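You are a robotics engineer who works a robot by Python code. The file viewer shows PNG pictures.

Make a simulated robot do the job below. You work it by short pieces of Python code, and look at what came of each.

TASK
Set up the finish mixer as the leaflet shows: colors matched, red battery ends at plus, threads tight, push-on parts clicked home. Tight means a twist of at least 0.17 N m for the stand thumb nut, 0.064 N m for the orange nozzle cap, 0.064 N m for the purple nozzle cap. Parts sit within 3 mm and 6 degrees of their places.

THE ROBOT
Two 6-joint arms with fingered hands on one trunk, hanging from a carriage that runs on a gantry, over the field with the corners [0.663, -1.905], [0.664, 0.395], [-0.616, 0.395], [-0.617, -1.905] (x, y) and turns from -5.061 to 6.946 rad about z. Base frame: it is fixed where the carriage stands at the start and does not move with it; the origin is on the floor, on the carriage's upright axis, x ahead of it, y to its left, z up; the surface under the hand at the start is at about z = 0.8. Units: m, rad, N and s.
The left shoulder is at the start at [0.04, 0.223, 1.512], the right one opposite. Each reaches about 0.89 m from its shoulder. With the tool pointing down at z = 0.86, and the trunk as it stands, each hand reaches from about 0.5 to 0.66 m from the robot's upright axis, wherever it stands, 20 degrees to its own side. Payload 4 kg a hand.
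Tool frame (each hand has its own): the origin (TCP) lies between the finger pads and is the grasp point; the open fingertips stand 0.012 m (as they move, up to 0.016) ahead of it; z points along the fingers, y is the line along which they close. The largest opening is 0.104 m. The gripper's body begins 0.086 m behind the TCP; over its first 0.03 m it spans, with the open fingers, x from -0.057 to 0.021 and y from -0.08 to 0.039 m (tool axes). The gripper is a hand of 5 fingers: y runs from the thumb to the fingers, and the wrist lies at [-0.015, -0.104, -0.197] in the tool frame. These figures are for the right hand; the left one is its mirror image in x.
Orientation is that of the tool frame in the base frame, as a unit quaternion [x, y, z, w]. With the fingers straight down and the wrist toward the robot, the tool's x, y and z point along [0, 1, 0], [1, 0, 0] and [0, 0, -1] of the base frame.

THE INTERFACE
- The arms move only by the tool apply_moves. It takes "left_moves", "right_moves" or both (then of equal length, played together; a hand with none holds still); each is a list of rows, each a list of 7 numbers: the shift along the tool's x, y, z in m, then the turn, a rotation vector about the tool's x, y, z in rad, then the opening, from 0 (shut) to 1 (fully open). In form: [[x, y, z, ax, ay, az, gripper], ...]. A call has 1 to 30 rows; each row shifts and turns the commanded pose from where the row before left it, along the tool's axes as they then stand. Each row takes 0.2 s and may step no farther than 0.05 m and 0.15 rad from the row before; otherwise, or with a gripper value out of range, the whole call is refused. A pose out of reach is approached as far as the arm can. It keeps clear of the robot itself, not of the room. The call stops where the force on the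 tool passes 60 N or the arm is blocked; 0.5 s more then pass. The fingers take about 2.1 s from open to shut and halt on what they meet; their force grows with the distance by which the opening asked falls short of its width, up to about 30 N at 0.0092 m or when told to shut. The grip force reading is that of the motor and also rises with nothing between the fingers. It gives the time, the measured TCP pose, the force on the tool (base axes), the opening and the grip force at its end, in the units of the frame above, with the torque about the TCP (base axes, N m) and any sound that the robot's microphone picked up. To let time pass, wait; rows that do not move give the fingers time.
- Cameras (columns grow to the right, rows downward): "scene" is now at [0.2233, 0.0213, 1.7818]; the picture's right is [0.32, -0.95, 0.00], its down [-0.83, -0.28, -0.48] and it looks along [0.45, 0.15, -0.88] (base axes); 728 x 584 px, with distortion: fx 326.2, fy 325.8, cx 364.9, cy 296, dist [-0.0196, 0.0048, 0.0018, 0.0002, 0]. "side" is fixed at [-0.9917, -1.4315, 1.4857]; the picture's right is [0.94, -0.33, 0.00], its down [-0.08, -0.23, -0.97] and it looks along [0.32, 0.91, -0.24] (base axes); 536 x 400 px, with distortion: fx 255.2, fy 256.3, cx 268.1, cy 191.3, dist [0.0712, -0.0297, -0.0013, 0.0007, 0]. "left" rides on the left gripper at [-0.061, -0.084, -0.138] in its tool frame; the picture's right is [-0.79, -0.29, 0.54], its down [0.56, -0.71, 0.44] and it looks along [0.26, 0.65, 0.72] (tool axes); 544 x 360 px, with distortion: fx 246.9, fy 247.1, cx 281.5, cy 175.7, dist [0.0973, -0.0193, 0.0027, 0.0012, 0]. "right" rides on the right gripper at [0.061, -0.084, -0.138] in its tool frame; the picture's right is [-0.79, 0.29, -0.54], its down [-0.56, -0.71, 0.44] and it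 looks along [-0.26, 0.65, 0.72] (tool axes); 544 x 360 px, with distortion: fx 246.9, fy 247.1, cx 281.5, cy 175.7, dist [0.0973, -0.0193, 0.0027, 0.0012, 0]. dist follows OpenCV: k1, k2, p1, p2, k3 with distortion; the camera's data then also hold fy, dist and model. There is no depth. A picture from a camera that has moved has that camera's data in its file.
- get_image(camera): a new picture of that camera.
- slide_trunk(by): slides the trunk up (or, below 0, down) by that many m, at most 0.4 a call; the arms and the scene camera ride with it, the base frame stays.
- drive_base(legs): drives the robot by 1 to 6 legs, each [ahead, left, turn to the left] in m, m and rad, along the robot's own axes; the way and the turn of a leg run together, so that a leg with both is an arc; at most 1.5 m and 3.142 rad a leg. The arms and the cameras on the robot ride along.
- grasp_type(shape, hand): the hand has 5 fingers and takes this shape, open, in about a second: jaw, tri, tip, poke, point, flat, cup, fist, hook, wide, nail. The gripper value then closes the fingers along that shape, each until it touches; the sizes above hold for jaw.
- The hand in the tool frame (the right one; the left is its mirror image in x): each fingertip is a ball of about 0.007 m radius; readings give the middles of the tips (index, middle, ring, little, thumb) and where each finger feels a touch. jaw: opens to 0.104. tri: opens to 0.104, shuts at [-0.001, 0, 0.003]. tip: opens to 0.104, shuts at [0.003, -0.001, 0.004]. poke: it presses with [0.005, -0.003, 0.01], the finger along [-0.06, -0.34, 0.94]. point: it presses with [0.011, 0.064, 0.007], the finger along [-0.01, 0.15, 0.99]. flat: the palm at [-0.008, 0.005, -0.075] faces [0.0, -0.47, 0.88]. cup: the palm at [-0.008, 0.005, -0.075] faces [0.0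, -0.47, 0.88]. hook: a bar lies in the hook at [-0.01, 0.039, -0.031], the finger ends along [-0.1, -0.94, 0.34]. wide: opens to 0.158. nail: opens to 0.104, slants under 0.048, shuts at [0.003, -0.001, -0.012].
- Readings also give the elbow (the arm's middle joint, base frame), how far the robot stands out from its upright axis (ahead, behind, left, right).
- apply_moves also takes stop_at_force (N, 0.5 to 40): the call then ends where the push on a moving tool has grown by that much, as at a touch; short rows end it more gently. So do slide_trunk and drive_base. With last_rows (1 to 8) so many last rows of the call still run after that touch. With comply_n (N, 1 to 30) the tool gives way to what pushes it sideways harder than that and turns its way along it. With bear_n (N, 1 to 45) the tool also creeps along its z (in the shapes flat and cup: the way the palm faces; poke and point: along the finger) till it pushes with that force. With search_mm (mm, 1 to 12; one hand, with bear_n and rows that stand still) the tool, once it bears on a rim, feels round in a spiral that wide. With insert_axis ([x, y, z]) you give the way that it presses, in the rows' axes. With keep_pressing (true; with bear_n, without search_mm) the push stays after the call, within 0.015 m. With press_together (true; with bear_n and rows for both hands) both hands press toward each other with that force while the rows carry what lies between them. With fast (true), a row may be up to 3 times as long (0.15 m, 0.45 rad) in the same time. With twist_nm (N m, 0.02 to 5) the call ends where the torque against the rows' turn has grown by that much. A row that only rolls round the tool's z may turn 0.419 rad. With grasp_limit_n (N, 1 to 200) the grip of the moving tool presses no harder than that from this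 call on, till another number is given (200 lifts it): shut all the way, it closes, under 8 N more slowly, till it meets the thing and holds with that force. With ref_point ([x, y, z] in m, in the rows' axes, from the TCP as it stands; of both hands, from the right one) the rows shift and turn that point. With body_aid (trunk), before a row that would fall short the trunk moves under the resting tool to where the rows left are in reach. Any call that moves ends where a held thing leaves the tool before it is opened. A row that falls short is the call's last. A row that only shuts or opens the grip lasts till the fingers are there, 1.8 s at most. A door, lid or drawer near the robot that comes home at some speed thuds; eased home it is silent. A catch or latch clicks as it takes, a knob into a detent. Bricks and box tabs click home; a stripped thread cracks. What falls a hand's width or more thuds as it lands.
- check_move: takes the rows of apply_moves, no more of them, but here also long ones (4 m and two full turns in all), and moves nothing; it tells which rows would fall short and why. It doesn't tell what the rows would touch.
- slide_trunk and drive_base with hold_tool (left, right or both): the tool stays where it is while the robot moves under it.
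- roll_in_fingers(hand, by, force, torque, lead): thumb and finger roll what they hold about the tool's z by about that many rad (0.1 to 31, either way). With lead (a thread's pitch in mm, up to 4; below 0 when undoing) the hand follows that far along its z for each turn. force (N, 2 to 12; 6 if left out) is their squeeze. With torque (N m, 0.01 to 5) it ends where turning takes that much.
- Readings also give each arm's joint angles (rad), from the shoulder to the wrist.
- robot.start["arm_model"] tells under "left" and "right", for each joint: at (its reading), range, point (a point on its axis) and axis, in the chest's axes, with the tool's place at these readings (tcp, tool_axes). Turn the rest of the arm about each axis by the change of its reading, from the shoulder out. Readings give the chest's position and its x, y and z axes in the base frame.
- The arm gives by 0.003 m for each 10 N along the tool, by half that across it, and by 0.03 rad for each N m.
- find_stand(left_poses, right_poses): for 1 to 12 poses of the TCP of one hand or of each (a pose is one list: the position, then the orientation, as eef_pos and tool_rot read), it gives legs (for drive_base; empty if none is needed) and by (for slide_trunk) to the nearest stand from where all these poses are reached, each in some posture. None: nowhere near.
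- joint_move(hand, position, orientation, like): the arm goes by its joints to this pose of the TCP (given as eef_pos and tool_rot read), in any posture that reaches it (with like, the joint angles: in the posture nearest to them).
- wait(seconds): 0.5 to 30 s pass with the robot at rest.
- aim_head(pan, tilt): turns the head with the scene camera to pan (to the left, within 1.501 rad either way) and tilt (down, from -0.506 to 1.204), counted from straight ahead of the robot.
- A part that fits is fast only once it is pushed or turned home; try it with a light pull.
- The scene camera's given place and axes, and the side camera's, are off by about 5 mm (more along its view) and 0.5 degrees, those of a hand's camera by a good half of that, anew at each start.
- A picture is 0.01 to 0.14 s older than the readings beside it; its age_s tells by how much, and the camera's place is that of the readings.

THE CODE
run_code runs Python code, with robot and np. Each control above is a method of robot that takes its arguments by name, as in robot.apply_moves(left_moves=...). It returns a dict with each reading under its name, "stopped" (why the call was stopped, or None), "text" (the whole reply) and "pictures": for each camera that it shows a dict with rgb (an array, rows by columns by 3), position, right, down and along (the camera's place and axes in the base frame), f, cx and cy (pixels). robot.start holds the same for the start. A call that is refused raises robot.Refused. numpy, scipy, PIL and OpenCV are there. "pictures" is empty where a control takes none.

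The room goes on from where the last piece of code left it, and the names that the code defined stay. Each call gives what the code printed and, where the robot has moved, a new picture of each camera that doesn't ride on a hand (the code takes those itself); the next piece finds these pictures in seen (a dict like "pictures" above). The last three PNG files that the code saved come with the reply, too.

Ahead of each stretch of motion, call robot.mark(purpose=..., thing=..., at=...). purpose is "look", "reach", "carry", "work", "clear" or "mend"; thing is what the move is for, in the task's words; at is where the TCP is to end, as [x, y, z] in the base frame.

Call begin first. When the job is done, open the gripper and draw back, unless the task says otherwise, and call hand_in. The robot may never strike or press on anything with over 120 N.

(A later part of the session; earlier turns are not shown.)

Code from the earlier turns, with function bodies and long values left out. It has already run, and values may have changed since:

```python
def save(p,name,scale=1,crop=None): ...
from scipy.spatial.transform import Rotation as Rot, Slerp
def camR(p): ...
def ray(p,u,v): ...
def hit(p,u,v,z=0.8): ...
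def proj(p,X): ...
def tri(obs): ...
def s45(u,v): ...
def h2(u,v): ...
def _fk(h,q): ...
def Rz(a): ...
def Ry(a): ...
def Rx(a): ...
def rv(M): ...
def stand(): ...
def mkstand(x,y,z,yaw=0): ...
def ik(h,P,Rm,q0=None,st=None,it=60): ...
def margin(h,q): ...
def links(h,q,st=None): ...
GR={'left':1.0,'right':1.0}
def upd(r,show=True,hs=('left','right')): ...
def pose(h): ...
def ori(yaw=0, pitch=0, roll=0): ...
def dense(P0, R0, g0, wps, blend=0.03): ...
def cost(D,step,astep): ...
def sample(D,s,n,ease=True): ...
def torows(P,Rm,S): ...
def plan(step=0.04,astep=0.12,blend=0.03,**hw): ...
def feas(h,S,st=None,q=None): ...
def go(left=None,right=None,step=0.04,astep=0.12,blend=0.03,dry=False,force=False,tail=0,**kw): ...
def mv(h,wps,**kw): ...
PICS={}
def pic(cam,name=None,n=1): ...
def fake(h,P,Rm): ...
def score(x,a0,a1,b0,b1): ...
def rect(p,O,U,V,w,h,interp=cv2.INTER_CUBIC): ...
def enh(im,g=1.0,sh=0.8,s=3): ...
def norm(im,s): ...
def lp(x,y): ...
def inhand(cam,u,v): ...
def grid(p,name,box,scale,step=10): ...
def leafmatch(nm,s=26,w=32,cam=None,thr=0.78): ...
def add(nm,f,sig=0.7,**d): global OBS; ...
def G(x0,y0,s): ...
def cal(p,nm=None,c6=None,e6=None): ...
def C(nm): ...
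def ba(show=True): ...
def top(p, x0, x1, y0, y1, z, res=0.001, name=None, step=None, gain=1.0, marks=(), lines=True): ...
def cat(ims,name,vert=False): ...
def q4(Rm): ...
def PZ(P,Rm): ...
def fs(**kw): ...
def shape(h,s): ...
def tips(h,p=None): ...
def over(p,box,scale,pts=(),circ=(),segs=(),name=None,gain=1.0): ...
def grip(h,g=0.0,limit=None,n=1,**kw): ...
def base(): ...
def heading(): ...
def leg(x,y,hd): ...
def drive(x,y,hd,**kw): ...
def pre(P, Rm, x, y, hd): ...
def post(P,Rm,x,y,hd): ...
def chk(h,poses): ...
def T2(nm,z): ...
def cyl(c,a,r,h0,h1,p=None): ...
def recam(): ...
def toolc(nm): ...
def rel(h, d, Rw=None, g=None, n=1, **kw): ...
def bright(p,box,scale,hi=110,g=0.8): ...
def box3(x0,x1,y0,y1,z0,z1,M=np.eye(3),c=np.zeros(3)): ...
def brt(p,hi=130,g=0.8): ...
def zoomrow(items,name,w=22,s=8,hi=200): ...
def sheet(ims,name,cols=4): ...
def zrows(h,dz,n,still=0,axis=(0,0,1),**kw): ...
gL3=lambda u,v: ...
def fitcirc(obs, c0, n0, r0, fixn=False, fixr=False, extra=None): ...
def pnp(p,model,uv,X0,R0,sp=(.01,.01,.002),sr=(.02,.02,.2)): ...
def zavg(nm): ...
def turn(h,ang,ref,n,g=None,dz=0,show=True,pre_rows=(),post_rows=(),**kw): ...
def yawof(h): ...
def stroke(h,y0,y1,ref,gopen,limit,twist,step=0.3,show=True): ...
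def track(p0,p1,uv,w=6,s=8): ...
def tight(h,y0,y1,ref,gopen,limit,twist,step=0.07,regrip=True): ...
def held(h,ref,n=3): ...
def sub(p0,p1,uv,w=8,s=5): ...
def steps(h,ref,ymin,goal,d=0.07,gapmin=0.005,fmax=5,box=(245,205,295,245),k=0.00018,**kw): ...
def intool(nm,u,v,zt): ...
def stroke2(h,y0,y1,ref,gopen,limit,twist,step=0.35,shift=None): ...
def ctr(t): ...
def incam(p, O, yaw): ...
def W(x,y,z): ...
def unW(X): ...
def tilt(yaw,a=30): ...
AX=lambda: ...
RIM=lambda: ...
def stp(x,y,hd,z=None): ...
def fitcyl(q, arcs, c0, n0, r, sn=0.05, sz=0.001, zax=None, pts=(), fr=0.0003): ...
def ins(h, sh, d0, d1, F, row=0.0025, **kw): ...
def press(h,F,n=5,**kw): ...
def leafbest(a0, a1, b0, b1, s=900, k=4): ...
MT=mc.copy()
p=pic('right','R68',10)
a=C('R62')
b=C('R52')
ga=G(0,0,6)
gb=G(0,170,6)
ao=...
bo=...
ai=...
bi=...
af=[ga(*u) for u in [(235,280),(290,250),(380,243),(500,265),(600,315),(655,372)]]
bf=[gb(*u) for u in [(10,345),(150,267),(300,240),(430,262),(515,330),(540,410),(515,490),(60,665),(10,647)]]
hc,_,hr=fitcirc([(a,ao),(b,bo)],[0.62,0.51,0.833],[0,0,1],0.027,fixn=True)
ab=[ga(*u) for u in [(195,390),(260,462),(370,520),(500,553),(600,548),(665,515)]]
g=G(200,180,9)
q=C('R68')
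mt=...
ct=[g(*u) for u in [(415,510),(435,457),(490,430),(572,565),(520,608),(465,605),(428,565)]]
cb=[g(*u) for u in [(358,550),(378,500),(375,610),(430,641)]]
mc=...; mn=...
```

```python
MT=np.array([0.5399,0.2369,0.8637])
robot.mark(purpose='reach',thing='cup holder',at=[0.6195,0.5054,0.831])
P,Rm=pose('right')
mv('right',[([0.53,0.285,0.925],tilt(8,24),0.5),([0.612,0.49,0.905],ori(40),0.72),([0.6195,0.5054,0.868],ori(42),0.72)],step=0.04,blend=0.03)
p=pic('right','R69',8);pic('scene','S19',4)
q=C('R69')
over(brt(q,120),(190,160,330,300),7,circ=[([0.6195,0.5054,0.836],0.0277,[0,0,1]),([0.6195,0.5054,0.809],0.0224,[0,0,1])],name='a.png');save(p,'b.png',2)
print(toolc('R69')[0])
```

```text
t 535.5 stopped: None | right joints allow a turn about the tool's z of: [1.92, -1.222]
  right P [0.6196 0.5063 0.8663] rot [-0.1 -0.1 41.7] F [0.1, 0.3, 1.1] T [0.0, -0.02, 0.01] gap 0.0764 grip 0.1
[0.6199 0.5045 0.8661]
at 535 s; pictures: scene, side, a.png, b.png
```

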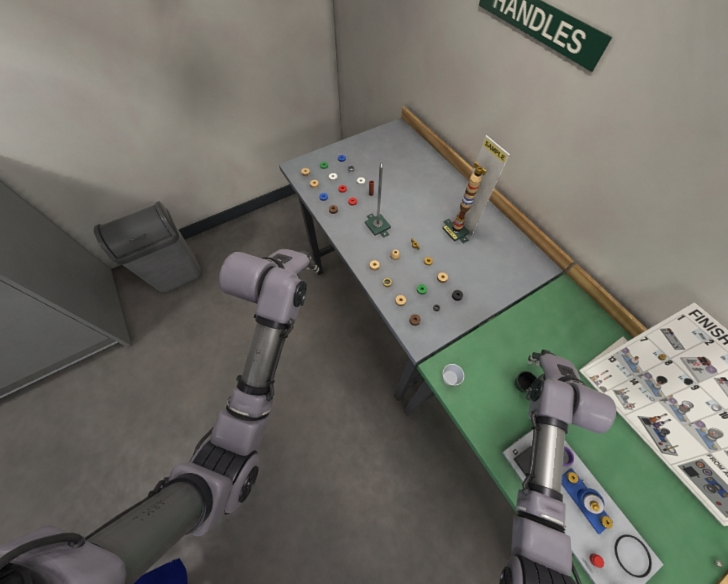

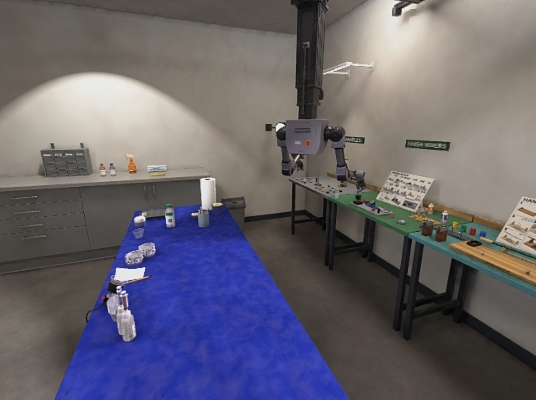

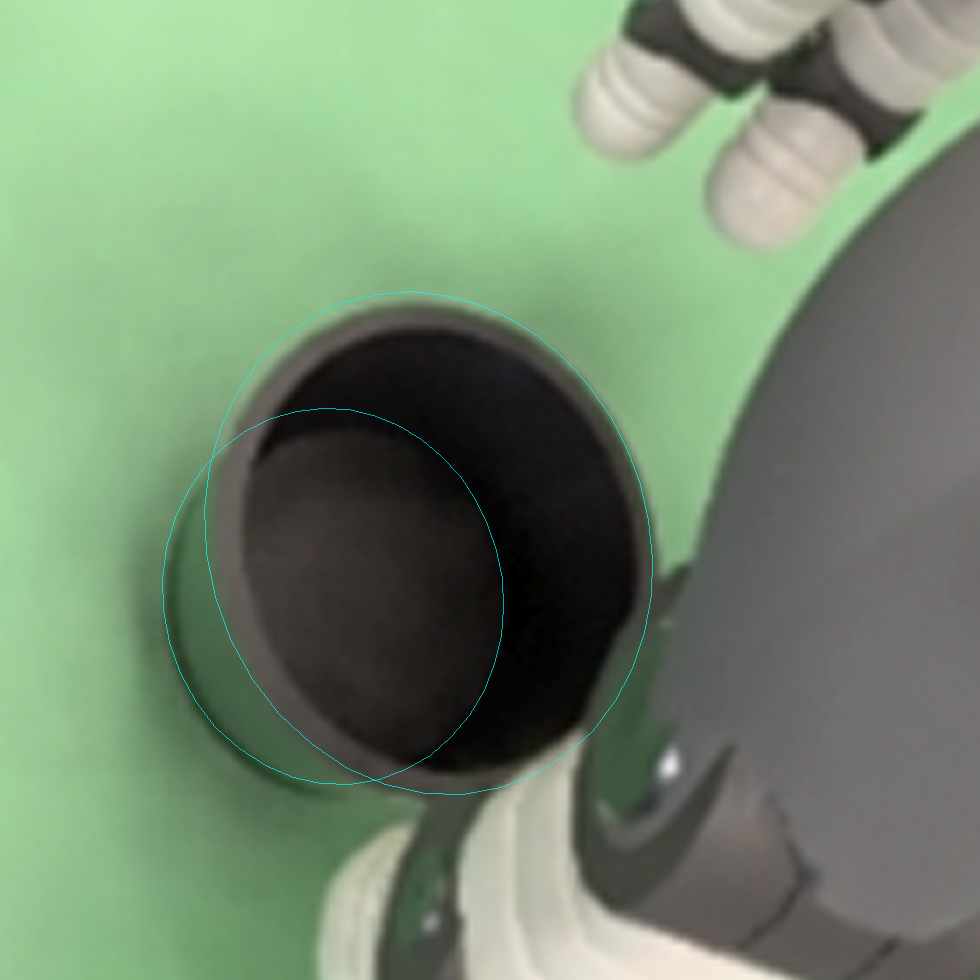

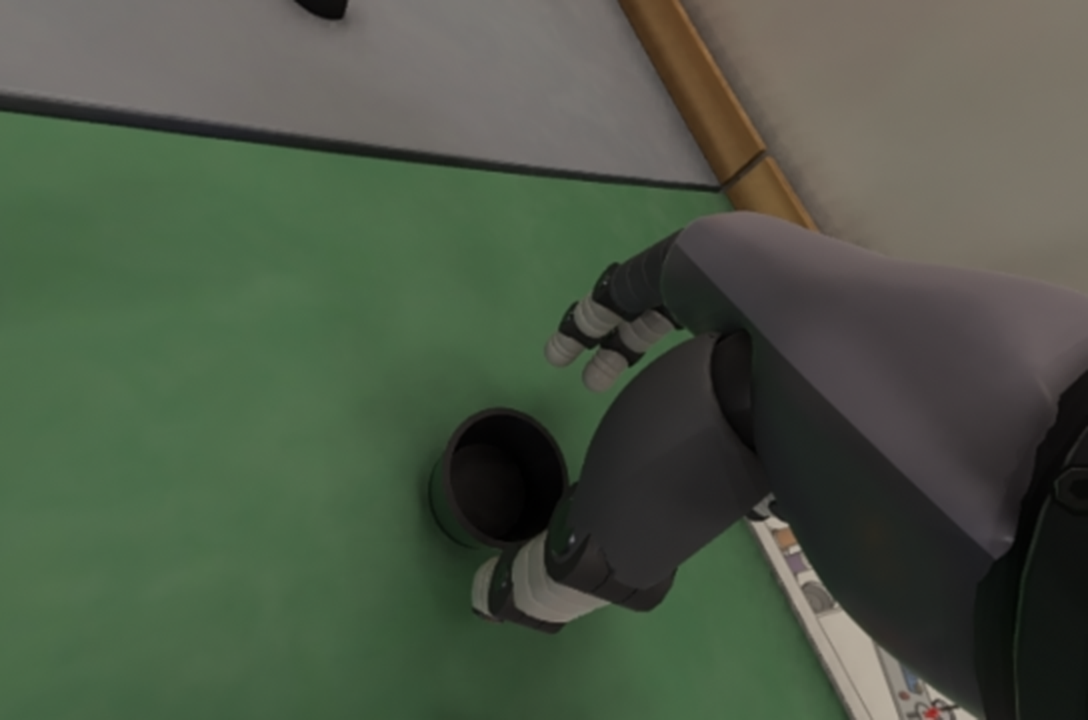

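```python
g=G(190,160,7);q=C('R69');P,Rm=toolc('R69')
ro=[g(*u) for u in [(217,520),(240,415),(305,335),(410,301),(510,325),(600,410),(650,510),(660,570),(240,645),(300,737),(390,793)]]
ri=[g(*u) for u in [(241,520),(265,425),(325,355),(415,328),(510,352),(590,428),(635,530),(262,635),(318,716),(400,765),(480,772)]]
rb=[g(*u) for u in [(168,590),(178,530),(185,675),(235,752),(310,795)]]
hc,_,hr=fitcirc([(a,ao),(b,bo),(q,ro)],[0.62,0.505,0.836],[0,0,1],0.0275,fixn=True)
hc2,_,hr2=fitcirc([(a,ai),(b,bi),(q,ri)],[0.62,0.505,0.836],[0,0,1],0.0245,fixn=True)
c,n=fitcyl(q,[(0.036,0.0274,ro),(0.036,0.0244,ri),(0.009,0.0224,rb)],[0.6195,0.5054,0.80],[0,0,1],0.02,sn=0.002,sz=0.0005)
print('in tool',Rm.T@(c-P))
d=Rm.T@(c-P)-[-0.0005,-0.0005,0.031]
upd(robot.apply_moves(right_moves=[[float(d[0]),float(d[1]),0.012,0,0,0,0.70],[0,0,0.013,0,0,0,0.68],[0,0,float(d[2]-0.025),0,0,0,0.64]]),hs=('right',));GR['right']=0.64
grip('right',0,limit=12,n=4)
p=pic('right','R70',8)
bright(p,(200,150,340,290),7,110).save('a.png');print(toolc('R70')[0])
```

```text
c [0.6195 0.5049 0.8365] n [0. 0. 1.] tilt 0.0 r 0.0276 rms 0.63
c [0.6193 0.505  0.8367] n [0. 0. 1.] tilt 0.0 r 0.0244 rms 0.69
cyl c [0.6198 0.504  0.8   ] n [0.0005 0.0001 1.    ] dr 0.0001 rms 0.27
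in tool [-0.0001 -0.0004  0.0661]
t 536.6 stopped: None | right joints allow a turn about the tool's z of: [1.745, -1.047]
  right P [0.6207 0.5045 0.832 ] rot [ 0.   0.2 41.9] F [-0.5, -0.3, 1.3] T [-0.05, -0.01, -0.01] gap 0.0665 grip 0.1
t 538.7 stopped: None | right joints allow a turn about the tool's z of: [1.745, -1.047]
  right P [0.6206 0.5044 0.8321] rot [-0.2  0.  41.8] F [0.3, 1.2, -0.2] T [-0.03, 0.01, 0.0] gap 0.0444 grip 11.8
    right_mean force: [-0.19, -0.16, 0.07]
    right_touch: [[0.0061, 0.024, 0.0029], [-0.009, 0.0228, 0.0033], -, -, [-0.0004, -0.0268, 0.0023]]
   tips [[0.0078, 0.0279, 0.0045], [-0.0098, 0.0282, 0.0046]] [-0.0001, -0.0319, 0.0029]
[0.6193 0.5071 0.8314]
at 539 s; pictures: scene, side, a.png
```

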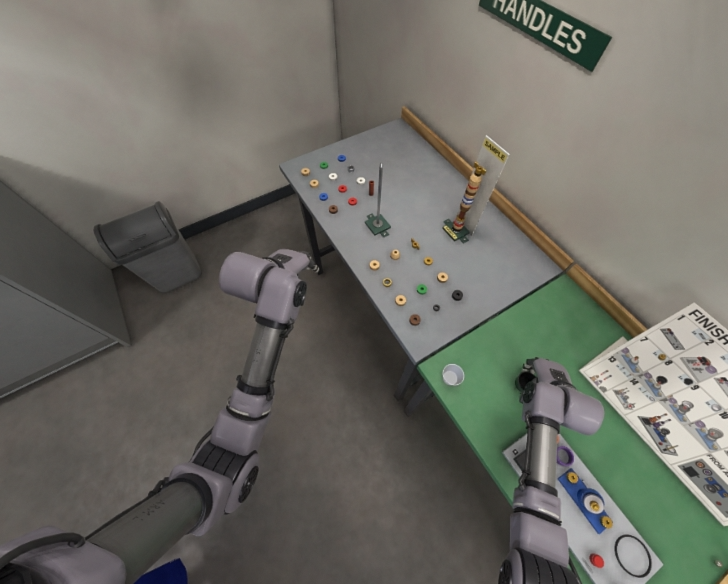

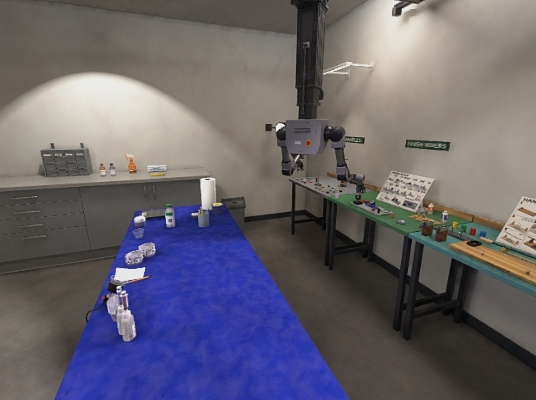

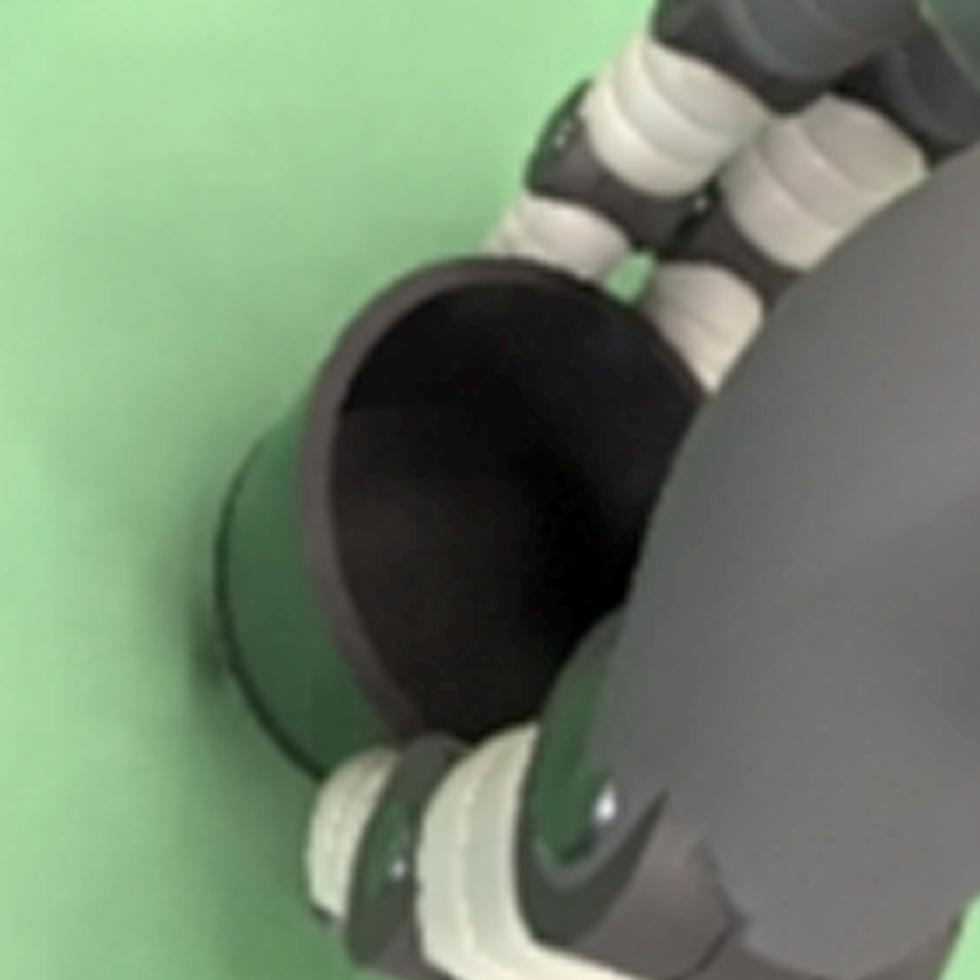

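```python
robot.mark(purpose='carry',thing='cup holder',at=[float(x) for x in MT+AX()*0.045])
P,Rm=pose('right')
mv('right',[(P+[0,0,0.02],Rm,0),(P+[-0.02,-0.04,0.10],ori(38),0),(MT+AX()*0.10,tilt(0),0),(MT+AX()*0.066+tilt(0)@[0.001,0.001,0],tilt(0),0)],step=0.035,blend=0.025)
p=pic('right','R71',12)
q=C('R71');P,Rm=toolc('R71')
hb=P+Rm@[-0.001,-0.001,0.0315]
over(brt(q,120),(190,165,320,295),8,circ=[(MT,0.018,AX()),(hb-Rm[:,2]*0.036,0.0275,Rm[:,2]),(hb-Rm[:,2]*0.009,0.0224,Rm[:,2])],name='a.png');bright(p,(190,165,320,295),8,100).save('b.png')
```

```text
t 541.7 stopped: None | right joints allow a turn about the tool's z of: [2.094, -1.396]
  right P [0.509  0.2389 0.9203] rot [  0.  -30.   -1.1] F [0.1, -0.7, 0.6] T [0.01, 0.0, 0.0] gap 0.044 grip 11.9
    right_touch: [[0.0068, 0.024, 0.0029], [-0.0091, 0.0232, 0.0024], -, -, [-0.0002, -0.0258, 0.0022]]
at 542 s; pictures: scene, side, a.png, b.png
```

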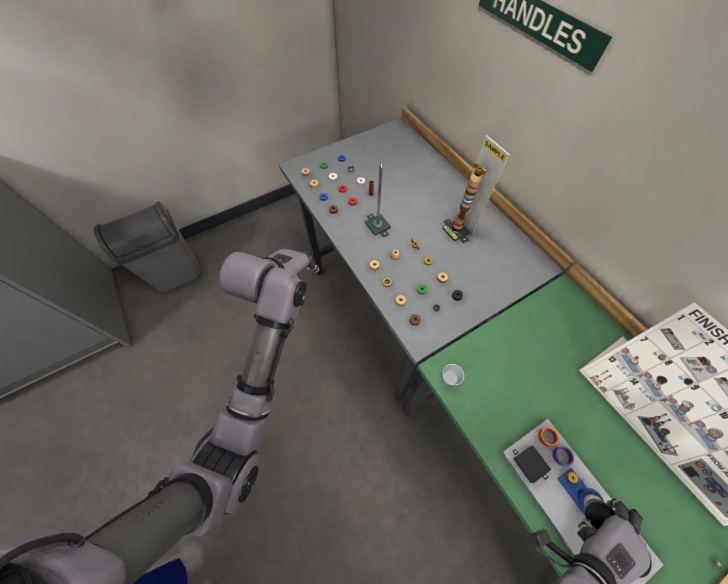

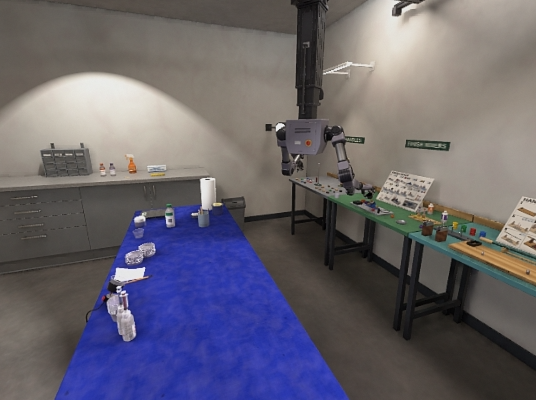

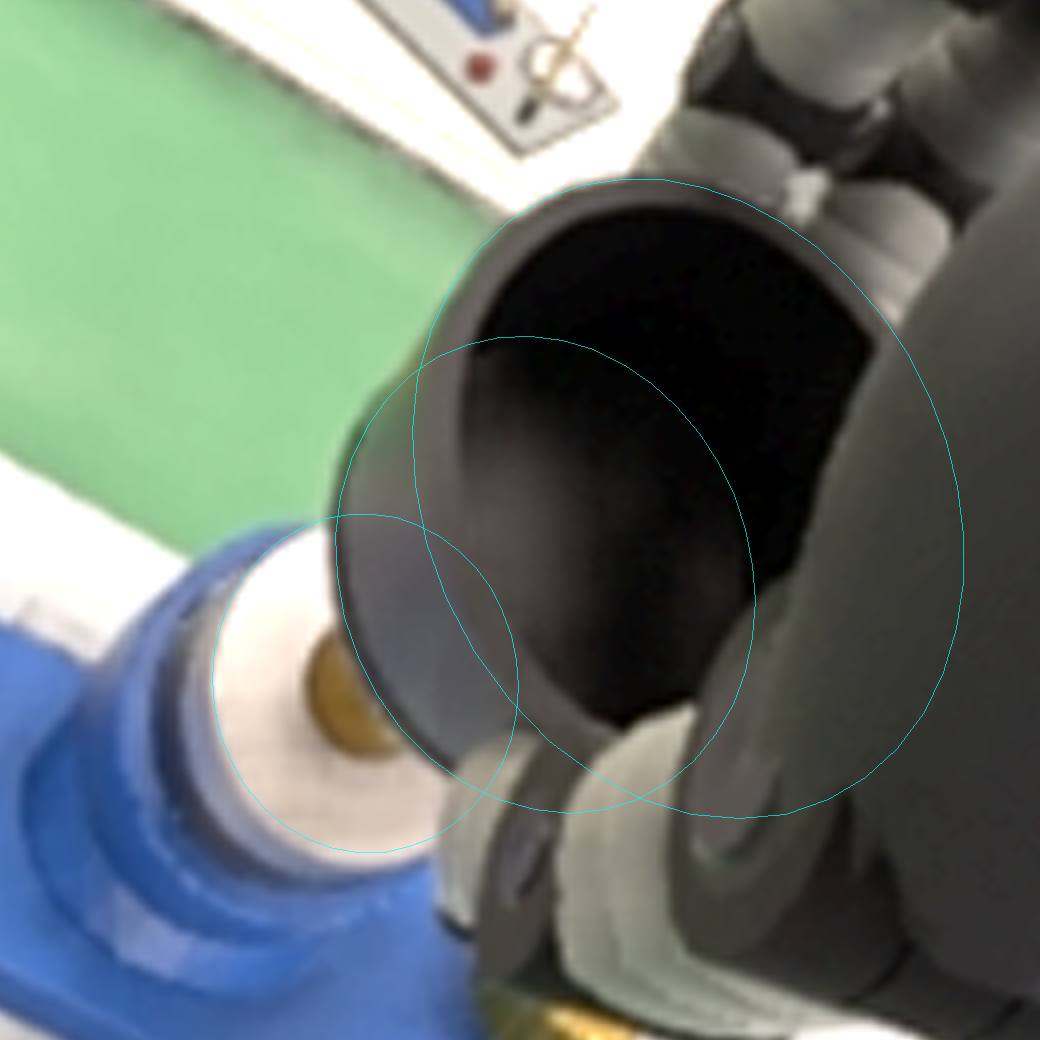

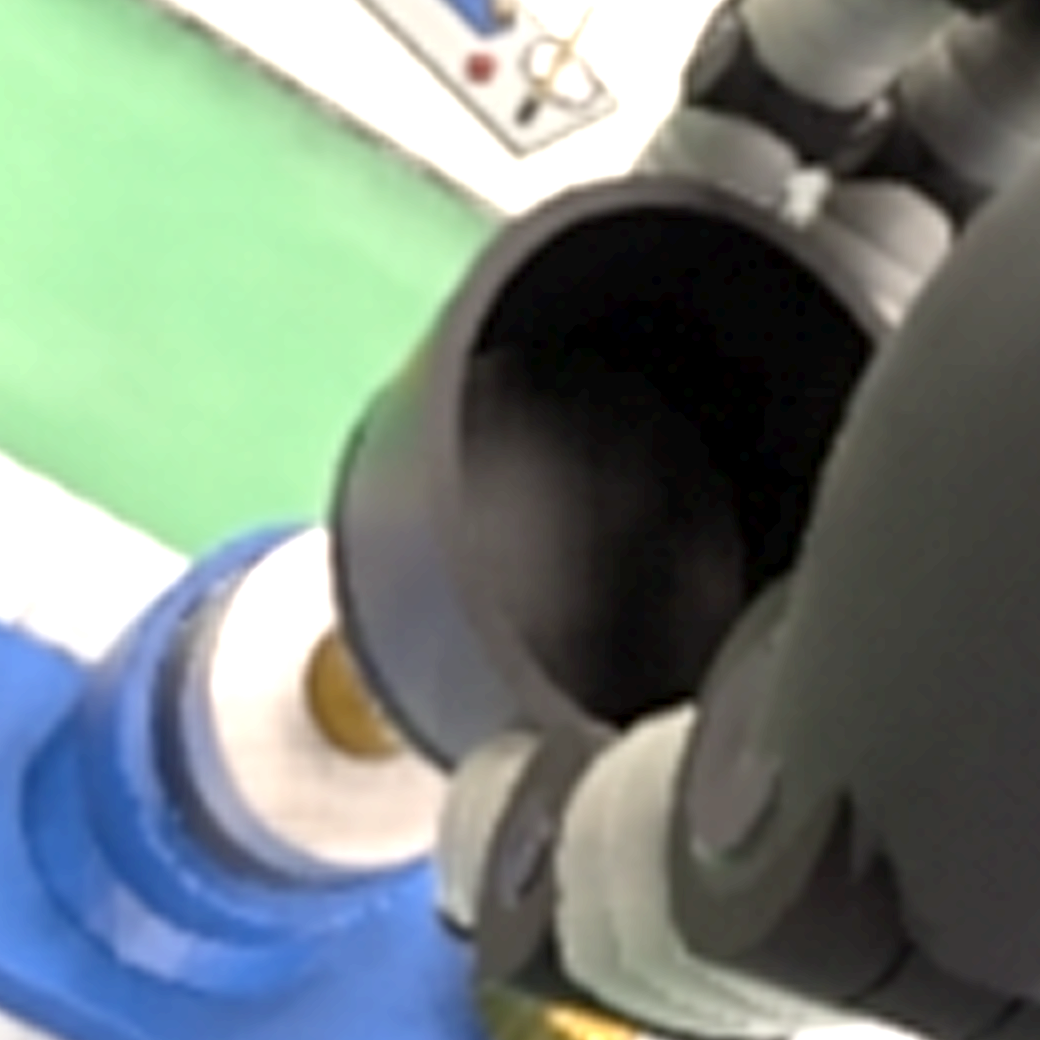

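```python
g=G(200,150,7);q=C('R70');P,Rm=toolc('R70')
ro=[g(*u) for u in [(300,480),(315,385),(360,310),(420,268),(480,256),(560,272),(640,312),(700,380),(312,580),(355,680)]]
ri=[g(*u) for u in [(329,480),(345,395),(385,330),(440,292),(490,282),(340,570),(380,665),(420,720)]]
rb=[g(*u) for u in [(213,570),(228,490),(225,650),(265,730),(315,778)]]
c,n=fitcyl(q,[(0.036,0.0275,ro),(0.036,0.0244,ri),(0.009,0.0224,rb)],P+Rm@[0,0,0.0315],[0,0,1],0.02,sn=0.05,sz=0.0007)
print('R70 in tool',Rm.T@(c-P),Rm.T@n)
g=G(190,165,8);q=C('R71');P,Rm=toolc('R71')
ro=[g(*u) for u in [(440,350),(490,245),(560,195),(650,176),(740,196),(820,243),(890,320),(440,575),(495,680)]]
ri=[g(*u) for u in [(460,430),(475,345),(520,270),(590,220),(660,207),(760,235),(835,295),(868,340),(545,672),(600,718)]]
rb=[g(*u) for u in [(328,530),(345,445),(338,620),(385,712),(440,768)]]
c,n=fitcyl(q,[(0.036,0.0275,ro),(0.036,0.0244,ri),(0.009,0.0224,rb)],P+Rm@[0,0,0.0315],-Rm[:,2],0.02,sn=0.05,sz=0.0007)
print('R71 in tool',Rm.T@(c-P),Rm.T@n)
mt=[g(*u) for u in [(209,690),(222,610),(262,558),(320,527),(225,770),(275,835),(350,866),(425,853)]]
cb=[g(*u) for u in [(305,685),(318,645),(322,732),(365,758),(400,752)]]
mc,mn=fitcyl(q,[(0,None,mt),(0.001,0.008,cb)],MT,AX(),0.018,sn=0.01,sz=0.0008)
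print('nub top in tool',Rm.T@(mc+mn*0.022-P),Rm.T@mn, P,pose('right')[0])
over(brt(q,120),(190,165,320,295),8,circ=[(mc,0.018,mn),(c+n*0.036,0.0275,n),(c+n*0.036,0.0244,n),(c+n*0.009,0.0224,n)],name='a.png')
```

```text
cyl c [0.6177 0.5075 0.8001] n [ 0.0463 -0.0511  0.9976] dr 0.0003 rms 0.22
R70 in tool [ 0.0014 -0.0009  0.0313] [-0.0682 -0.0018 -0.9977]
cyl c [0.5223 0.2398 0.8946] n [-0.5032 -0.0522  0.8626] dr 0.0000 rms 0.42
R71 in tool [ 0.0009 -0.0011  0.0308] [-0.0587 -0.0043 -0.9983]
cyl c [0.5386 0.2369 0.8635] n [-0.5009  0.0111  0.8654] dr 0.0000 rms 0.31
nub top in tool [-0.0017 -0.0025  0.0439] [ 0.0047 -0.0022 -1.    ] [0.5078 0.239  0.9219] [0.509  0.2389 0.9203]
at 542 s; pictures: a.png
```

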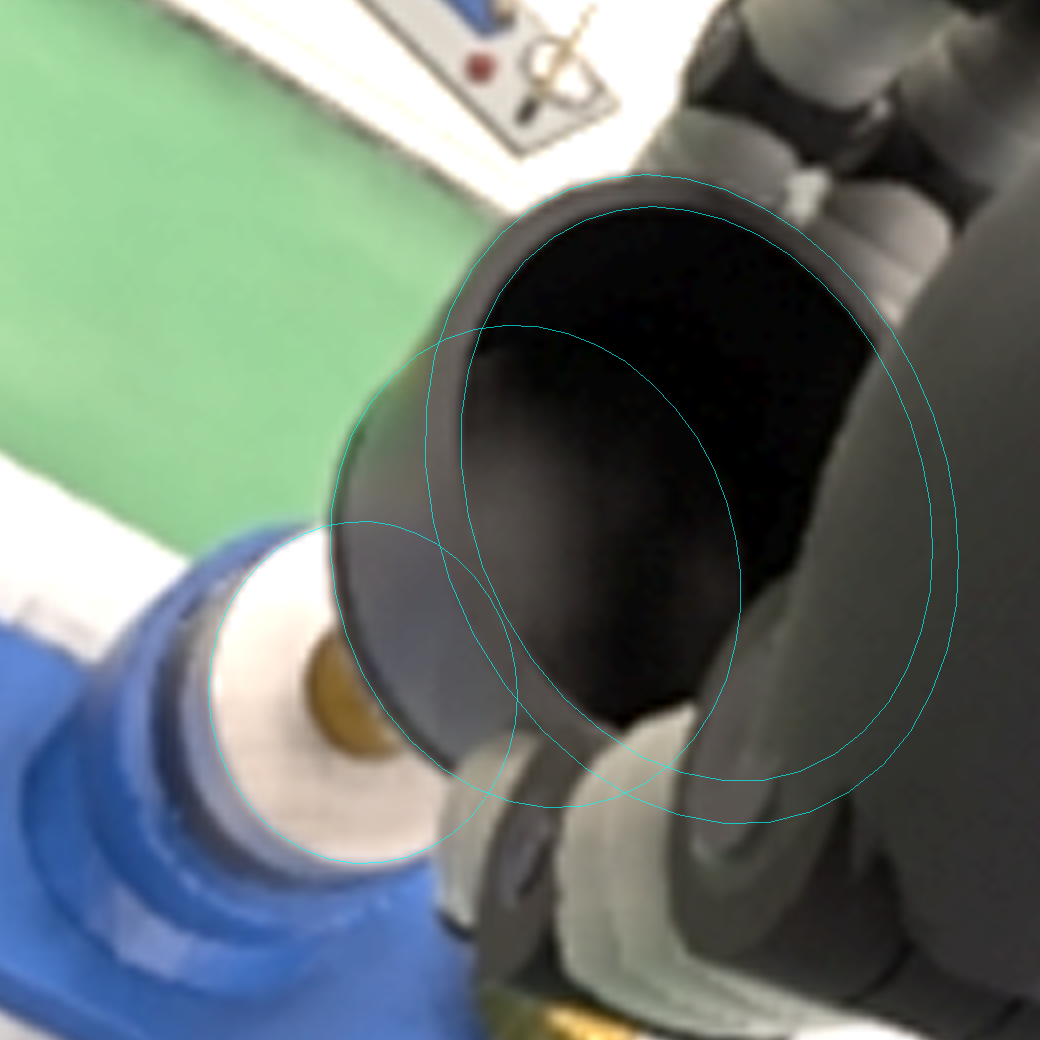

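```python
g9=G(190,160,7);q9=C('R69');P9,R9=toolc('R69')
ro9=[g9(*u) for u in [(217,520),(240,415),(305,335),(410,301),(510,325),(600,410),(650,510),(240,645),(300,737)]]
ri9=[g9(*u) for u in [(241,520),(265,425),(325,355),(415,328),(510,352),(590,428),(262,635),(318,716)]]
rb9=[g9(*u) for u in [(168,590),(178,530),(185,675),(235,752),(310,795)]]
c9,n9=fitcyl(q9,[(0.036,0.0275,ro9),(0.036,0.0244,ri9),(0.009,0.0224,rb9)],[0.6195,0.5045,0.80],[0,0,1],0.02,sn=0.05,sz=0.0007);print(R9.T@n9,R9.T@(c9-P9))
cat([over(brt(q9,110),(205,190,295,285),7,circ=[(c9+n9*0.036,0.0275,n9),(c9+n9*0.036,0.0244,n9),(c9+n9*0.009,0.0224,n9),(c9+n9*0.012,0.0202,n9)]),over(brt(q,90),(220,175,310,270),7,circ=[(c+n*0.036,0.0244,n),(c+n*0.012,0.0202,n)])],'a.png')
s=pic('scene','S20',10);bright(s,(560,475,660,575),9,160).save('b.png')
```

```text
cyl c [0.6196 0.5041 0.7999] n [ 0.0074 -0.001   1.    ] dr 0.0001 rms 0.29
[-0.0078  0.0052 -1.    ] [ 0.0001 -0.0005  0.0662]
at 542 s; pictures: a.png, b.png
```

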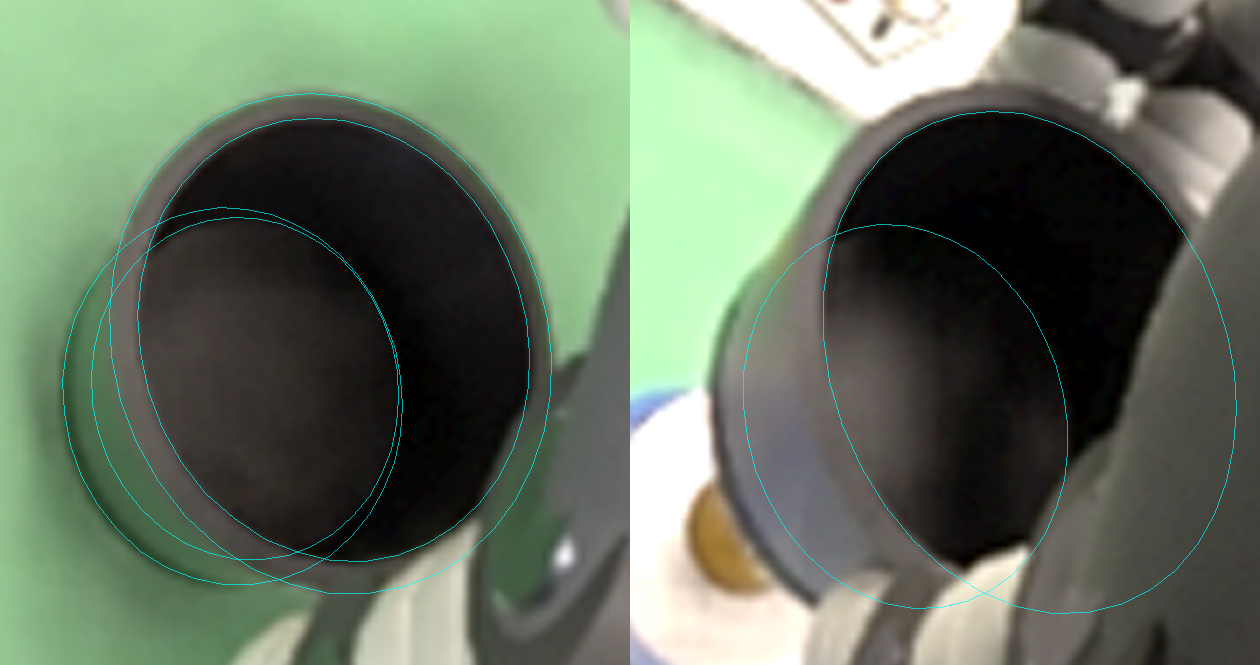

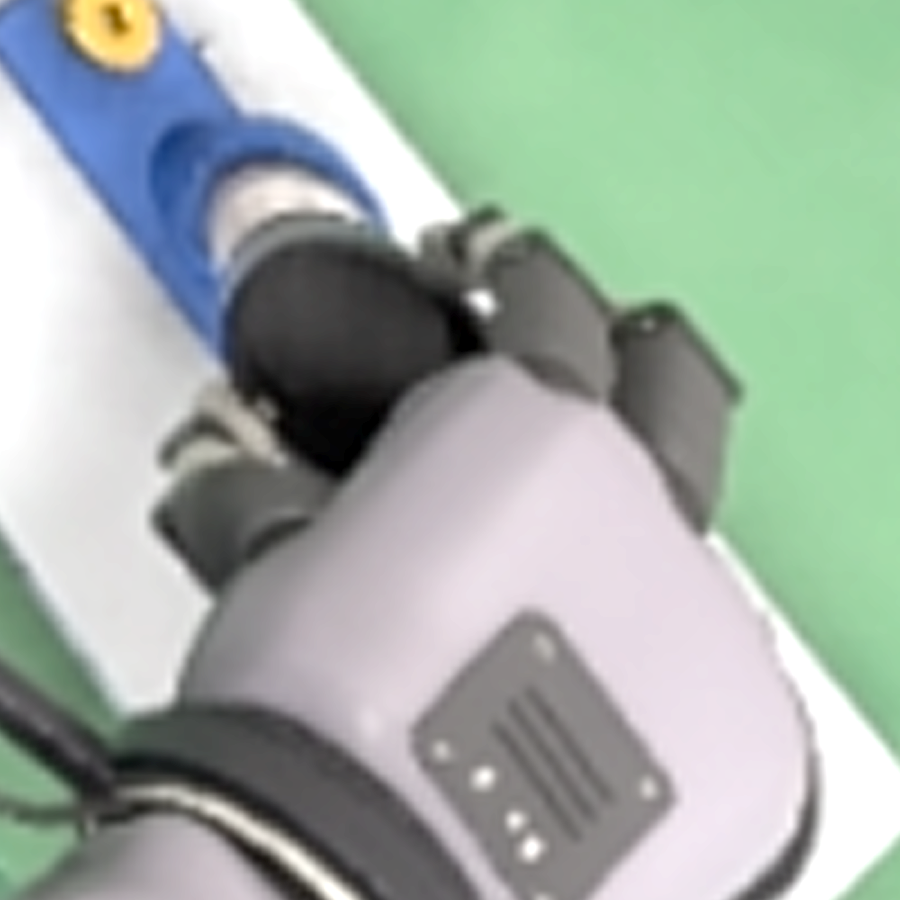

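```python
def align(h,b,n,t,m,gap,d1,F,row=0.002,g=None,n0=None,**kw):
    # all in present tool axes: part point b, part up-axis n, target point t, target up-axis m
    b,n,t,m=[np.array(x,float) for x in(b,n,t,m)];n/=np.linalg.norm(n);m/=np.linalg.norm(m)
    w=np.cross(n,m);w=w/max(np.linalg.norm(w),1e-9)*np.arccos(np.clip(n@m,-1,1));g=GR[h] if g is None else g
    e=t+m*gap;n0=n0 or max(2,int(np.ceil(np.linalg.norm(e-b)/0.005)),int(np.ceil(np.linalg.norm(w)/0.03)));S=[]
    for s in np.linspace(0,1,n0+1)[1:]:
        Rr=Rot.from_rotvec(w*s).as_matrix();S.append((b+(e-b)*s-Rr@b,Rr,g))
    k=int(np.ceil(d1/row))
    for s in np.linspace(0,1,k+1)[1:]: S.append((e-m*d1*s-Rr@b,Rr,g))
    P0,R0=pose(h);rows=torows(np.zeros(3),np.eye(3),S)
    if F: kw['stop_at_force']=F
    r=upd(robot.apply_moves(**{h+'_moves':rows},**kw),hs=(h,));P1,R1=pose(h)
    d=R0.T@(P1+R1@b-P0)-t;print('   part point past target: %.4f, aside'%(-d@m),(d-m*(d@m)).round(4),'F tool',(R1.T@np.array(r[h+'_ft_force'])).round(1));return r
align('right',[0.0009,-0.001,0.031],[-0.055,-0.006,-1],[-0.0015,-0.0023,0.0439],[0.003,-0.002,-1],0.005,0.017,3)
p=pic('right','R72',10);bright(p,(190,165,320,295),8,100).save('a.png')
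```

```text
t 543.9 stopped: stopped in row 8 (right hand): the force on the tool changed by as much as was asked; the commanded pose now lies on the row's line, as far along as the tool got | right joints allow a turn about the tool's z of: [2.094, -1.047] | stopped in row 8 (right hand): the force on the tool changed by as much as was asked; the commanded pose now lies on the row's line, as far along as the tool got
  right P [0.5136 0.2388 0.9068] rot [ -3.1 -29.7  -2. ] F [0.1, -0.9, -0.1] T [0.0, 0.02, -0.02] gap 0.0435 grip 11.7
    right_touch: [[0.006, 0.0238, 0.0039], [-0.0085, 0.0231, 0.0032], -, -, [-0.0005, -0.0269, 0.0021]]
   part point past target: 0.0011, aside [ 0.0006 -0.0016  0.    ] F tool [-0.9  0.1  0.2]
at 544 s; pictures: scene, side, a.png
```

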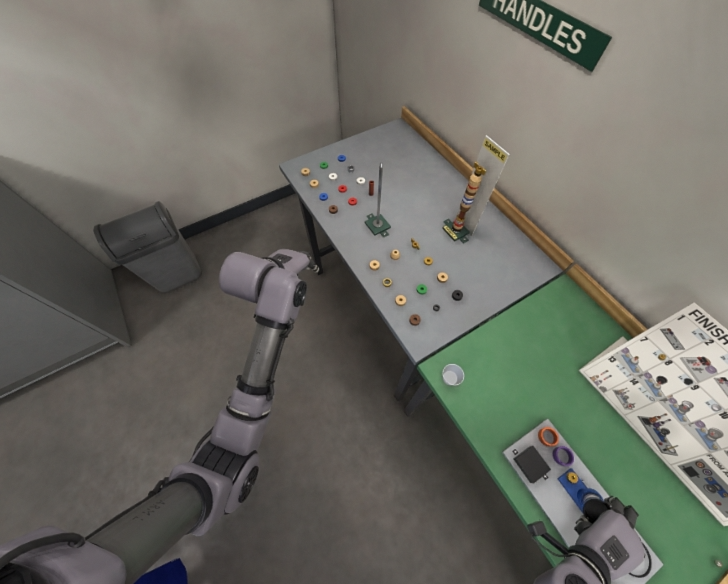

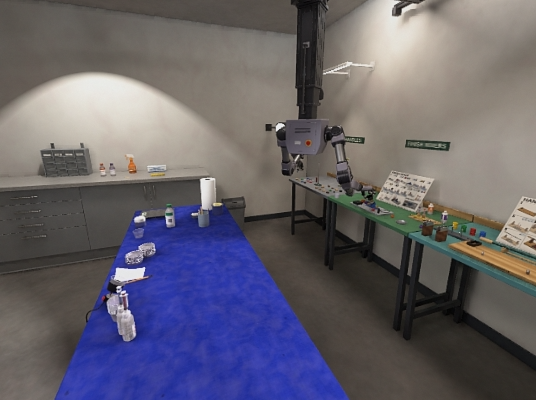

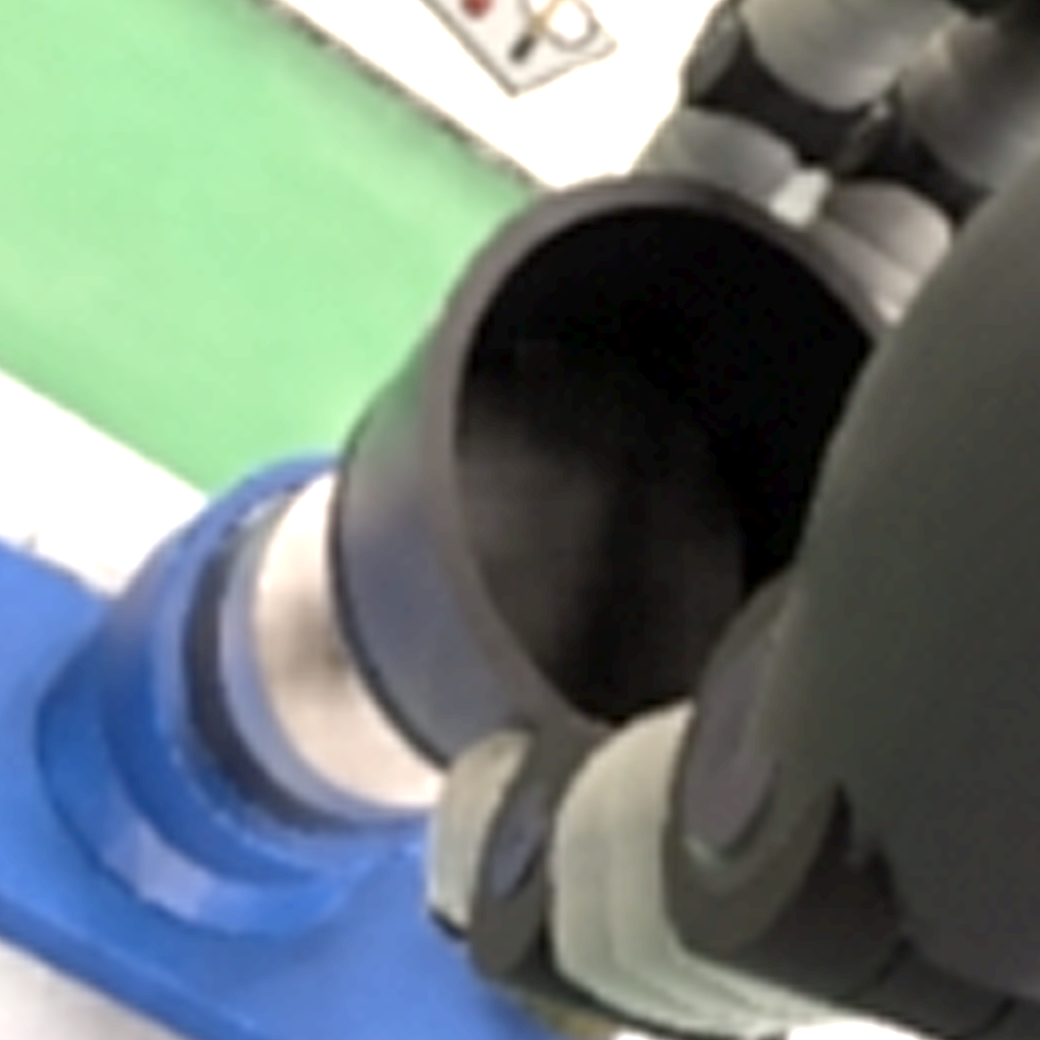

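```python
g=G(190,165,8);q=C('R72');P,Rm=toolc('R72')
ro=[g(*u) for u in [(435,345),(485,245),(555,195),(650,174),(740,196),(820,243),(890,320),(440,575),(495,680)]]
ri=[g(*u) for u in [(456,430),(470,345),(515,270),(588,220),(660,206),(760,235),(835,295),(868,340),(485,575),(545,675),(600,720)]]
rb=[g(*u) for u in [(328,530),(345,445),(338,620),(385,712),(440,768)]]
c,n=fitcyl(q,[(0.036,0.0275,ro),(0.036,0.0244,ri),(0.009,0.0224,rb)],P+Rm@[0,0,0.031],-Rm[:,2],0.02,sn=0.05,sz=0.0007)
print('holder in tool',Rm.T@(c-P),Rm.T@n)
mt=[g(*u) for u in [(254,620),(264,555),(295,500),(330,472),(270,700),(320,772),(390,805),(435,805)]]
mc,mn=fitcyl(q,[(0,None,mt)],MT,AX(),0.018,sn=0.01,sz=0.0008)
print('nub top in tool',Rm.T@(mc+mn*0.022-P),Rm.T@mn, P,pose('right')[0])
over(brt(q,120),(190,165,320,295),8,circ=[(mc,0.018,mn),(mc-mn*0.015,0.0222,mn),(c+n*0.036,0.0275,n),(c+n*0.036,0.0244,n),(c+n*0.009,0.0224,n)],name='a.png')
```

```text
cyl c [0.5277 0.2374 0.8814] n [-0.4948  0.0151  0.8689] dr -0.0000 rms 0.33
holder in tool [ 0.0008 -0.0014  0.0305] [-0.0461 -0.0011 -0.9989]
cyl c [0.5394 0.2358 0.8635] n [-0.4998  0.0103  0.8661] dr 0.0001 rms 0.11
nub top in tool [-0.0006 -0.0001  0.0299] [-0.051  -0.0067 -0.9987] [0.5138 0.2385 0.9086] [0.5136 0.2388 0.9068]
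at 544 s; pictures: a.png
```

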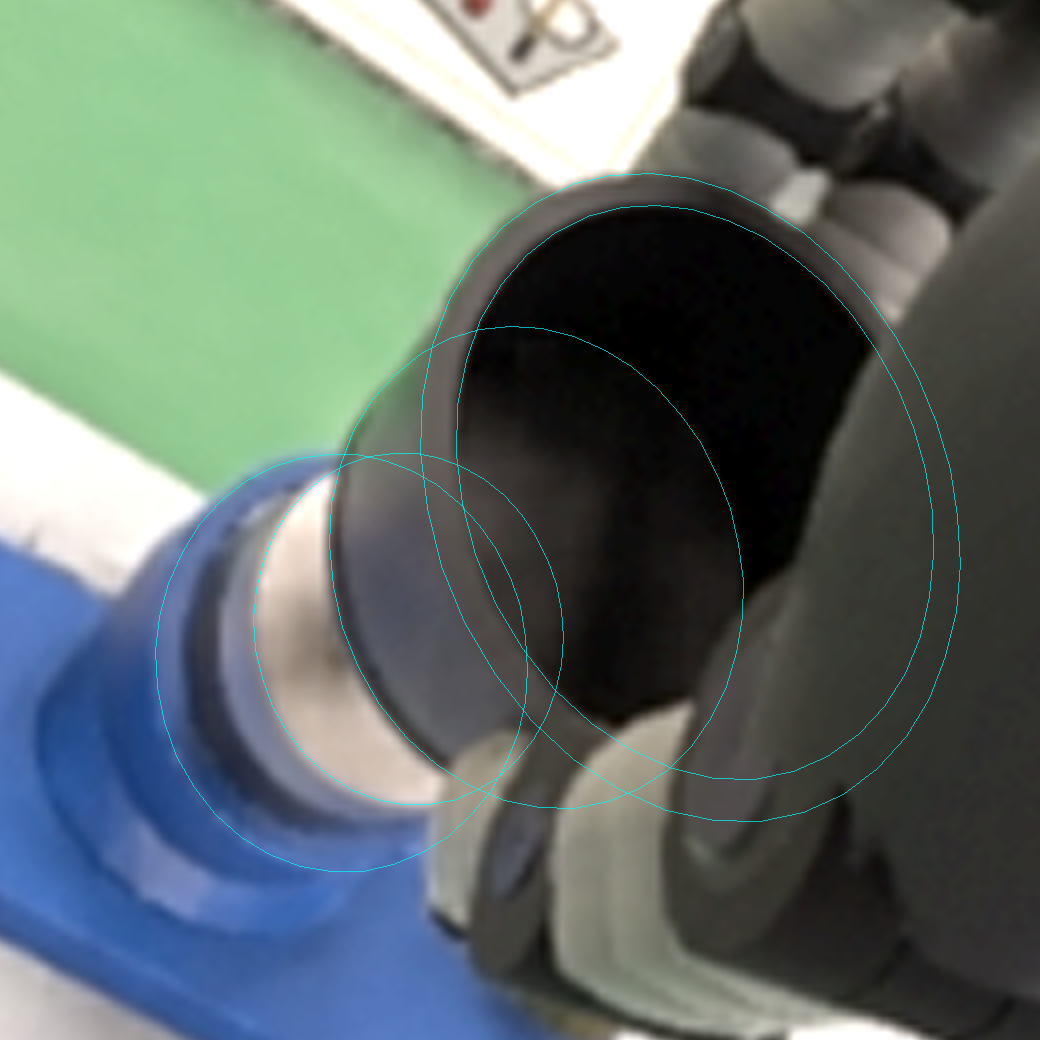

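```python
align('right',[0.0008,-0.0014,0.0305],[-0.048,-0.003,-1],[-0.0004,-0.0003,0.0305],[-0.05,-0.005,-1],0.0008,0.013,4,n0=2)
p=pic('right','R73',10);bright(p,(190,165,320,295),8,100).save('a.png')
```

```text
t 545.4 stopped: stopped in row 5 (right hand): the force on the tool changed by as much as was asked; the commanded pose now lies on the row's line, as far along as the tool got | right joints allow a turn about the tool's z of: [2.094, -1.222] | stopped in row 5 (right hand): the force on the tool changed by as much as was asked; the commanded pose now lies on the row's line, as far along as the tool got
  right P [0.5155 0.2377 0.9067] rot [ -3.1 -29.5  -1.9] F [-1.7, 0.1, 0.6] T [0.02, 0.08, 0.0] gap 0.0437 grip 11.9
    right_touch: [[0.0058, 0.0233, 0.0027], [-0.0088, 0.0223, 0.003], -, -, [-0.001, -0.027, 0.0022]]
   part point past target: 0.0011, aside [ 0.0001  0.0004 -0.    ] F tool [-0.  -1.2 -1.4]
at 545 s; pictures: scene, side, a.png
```

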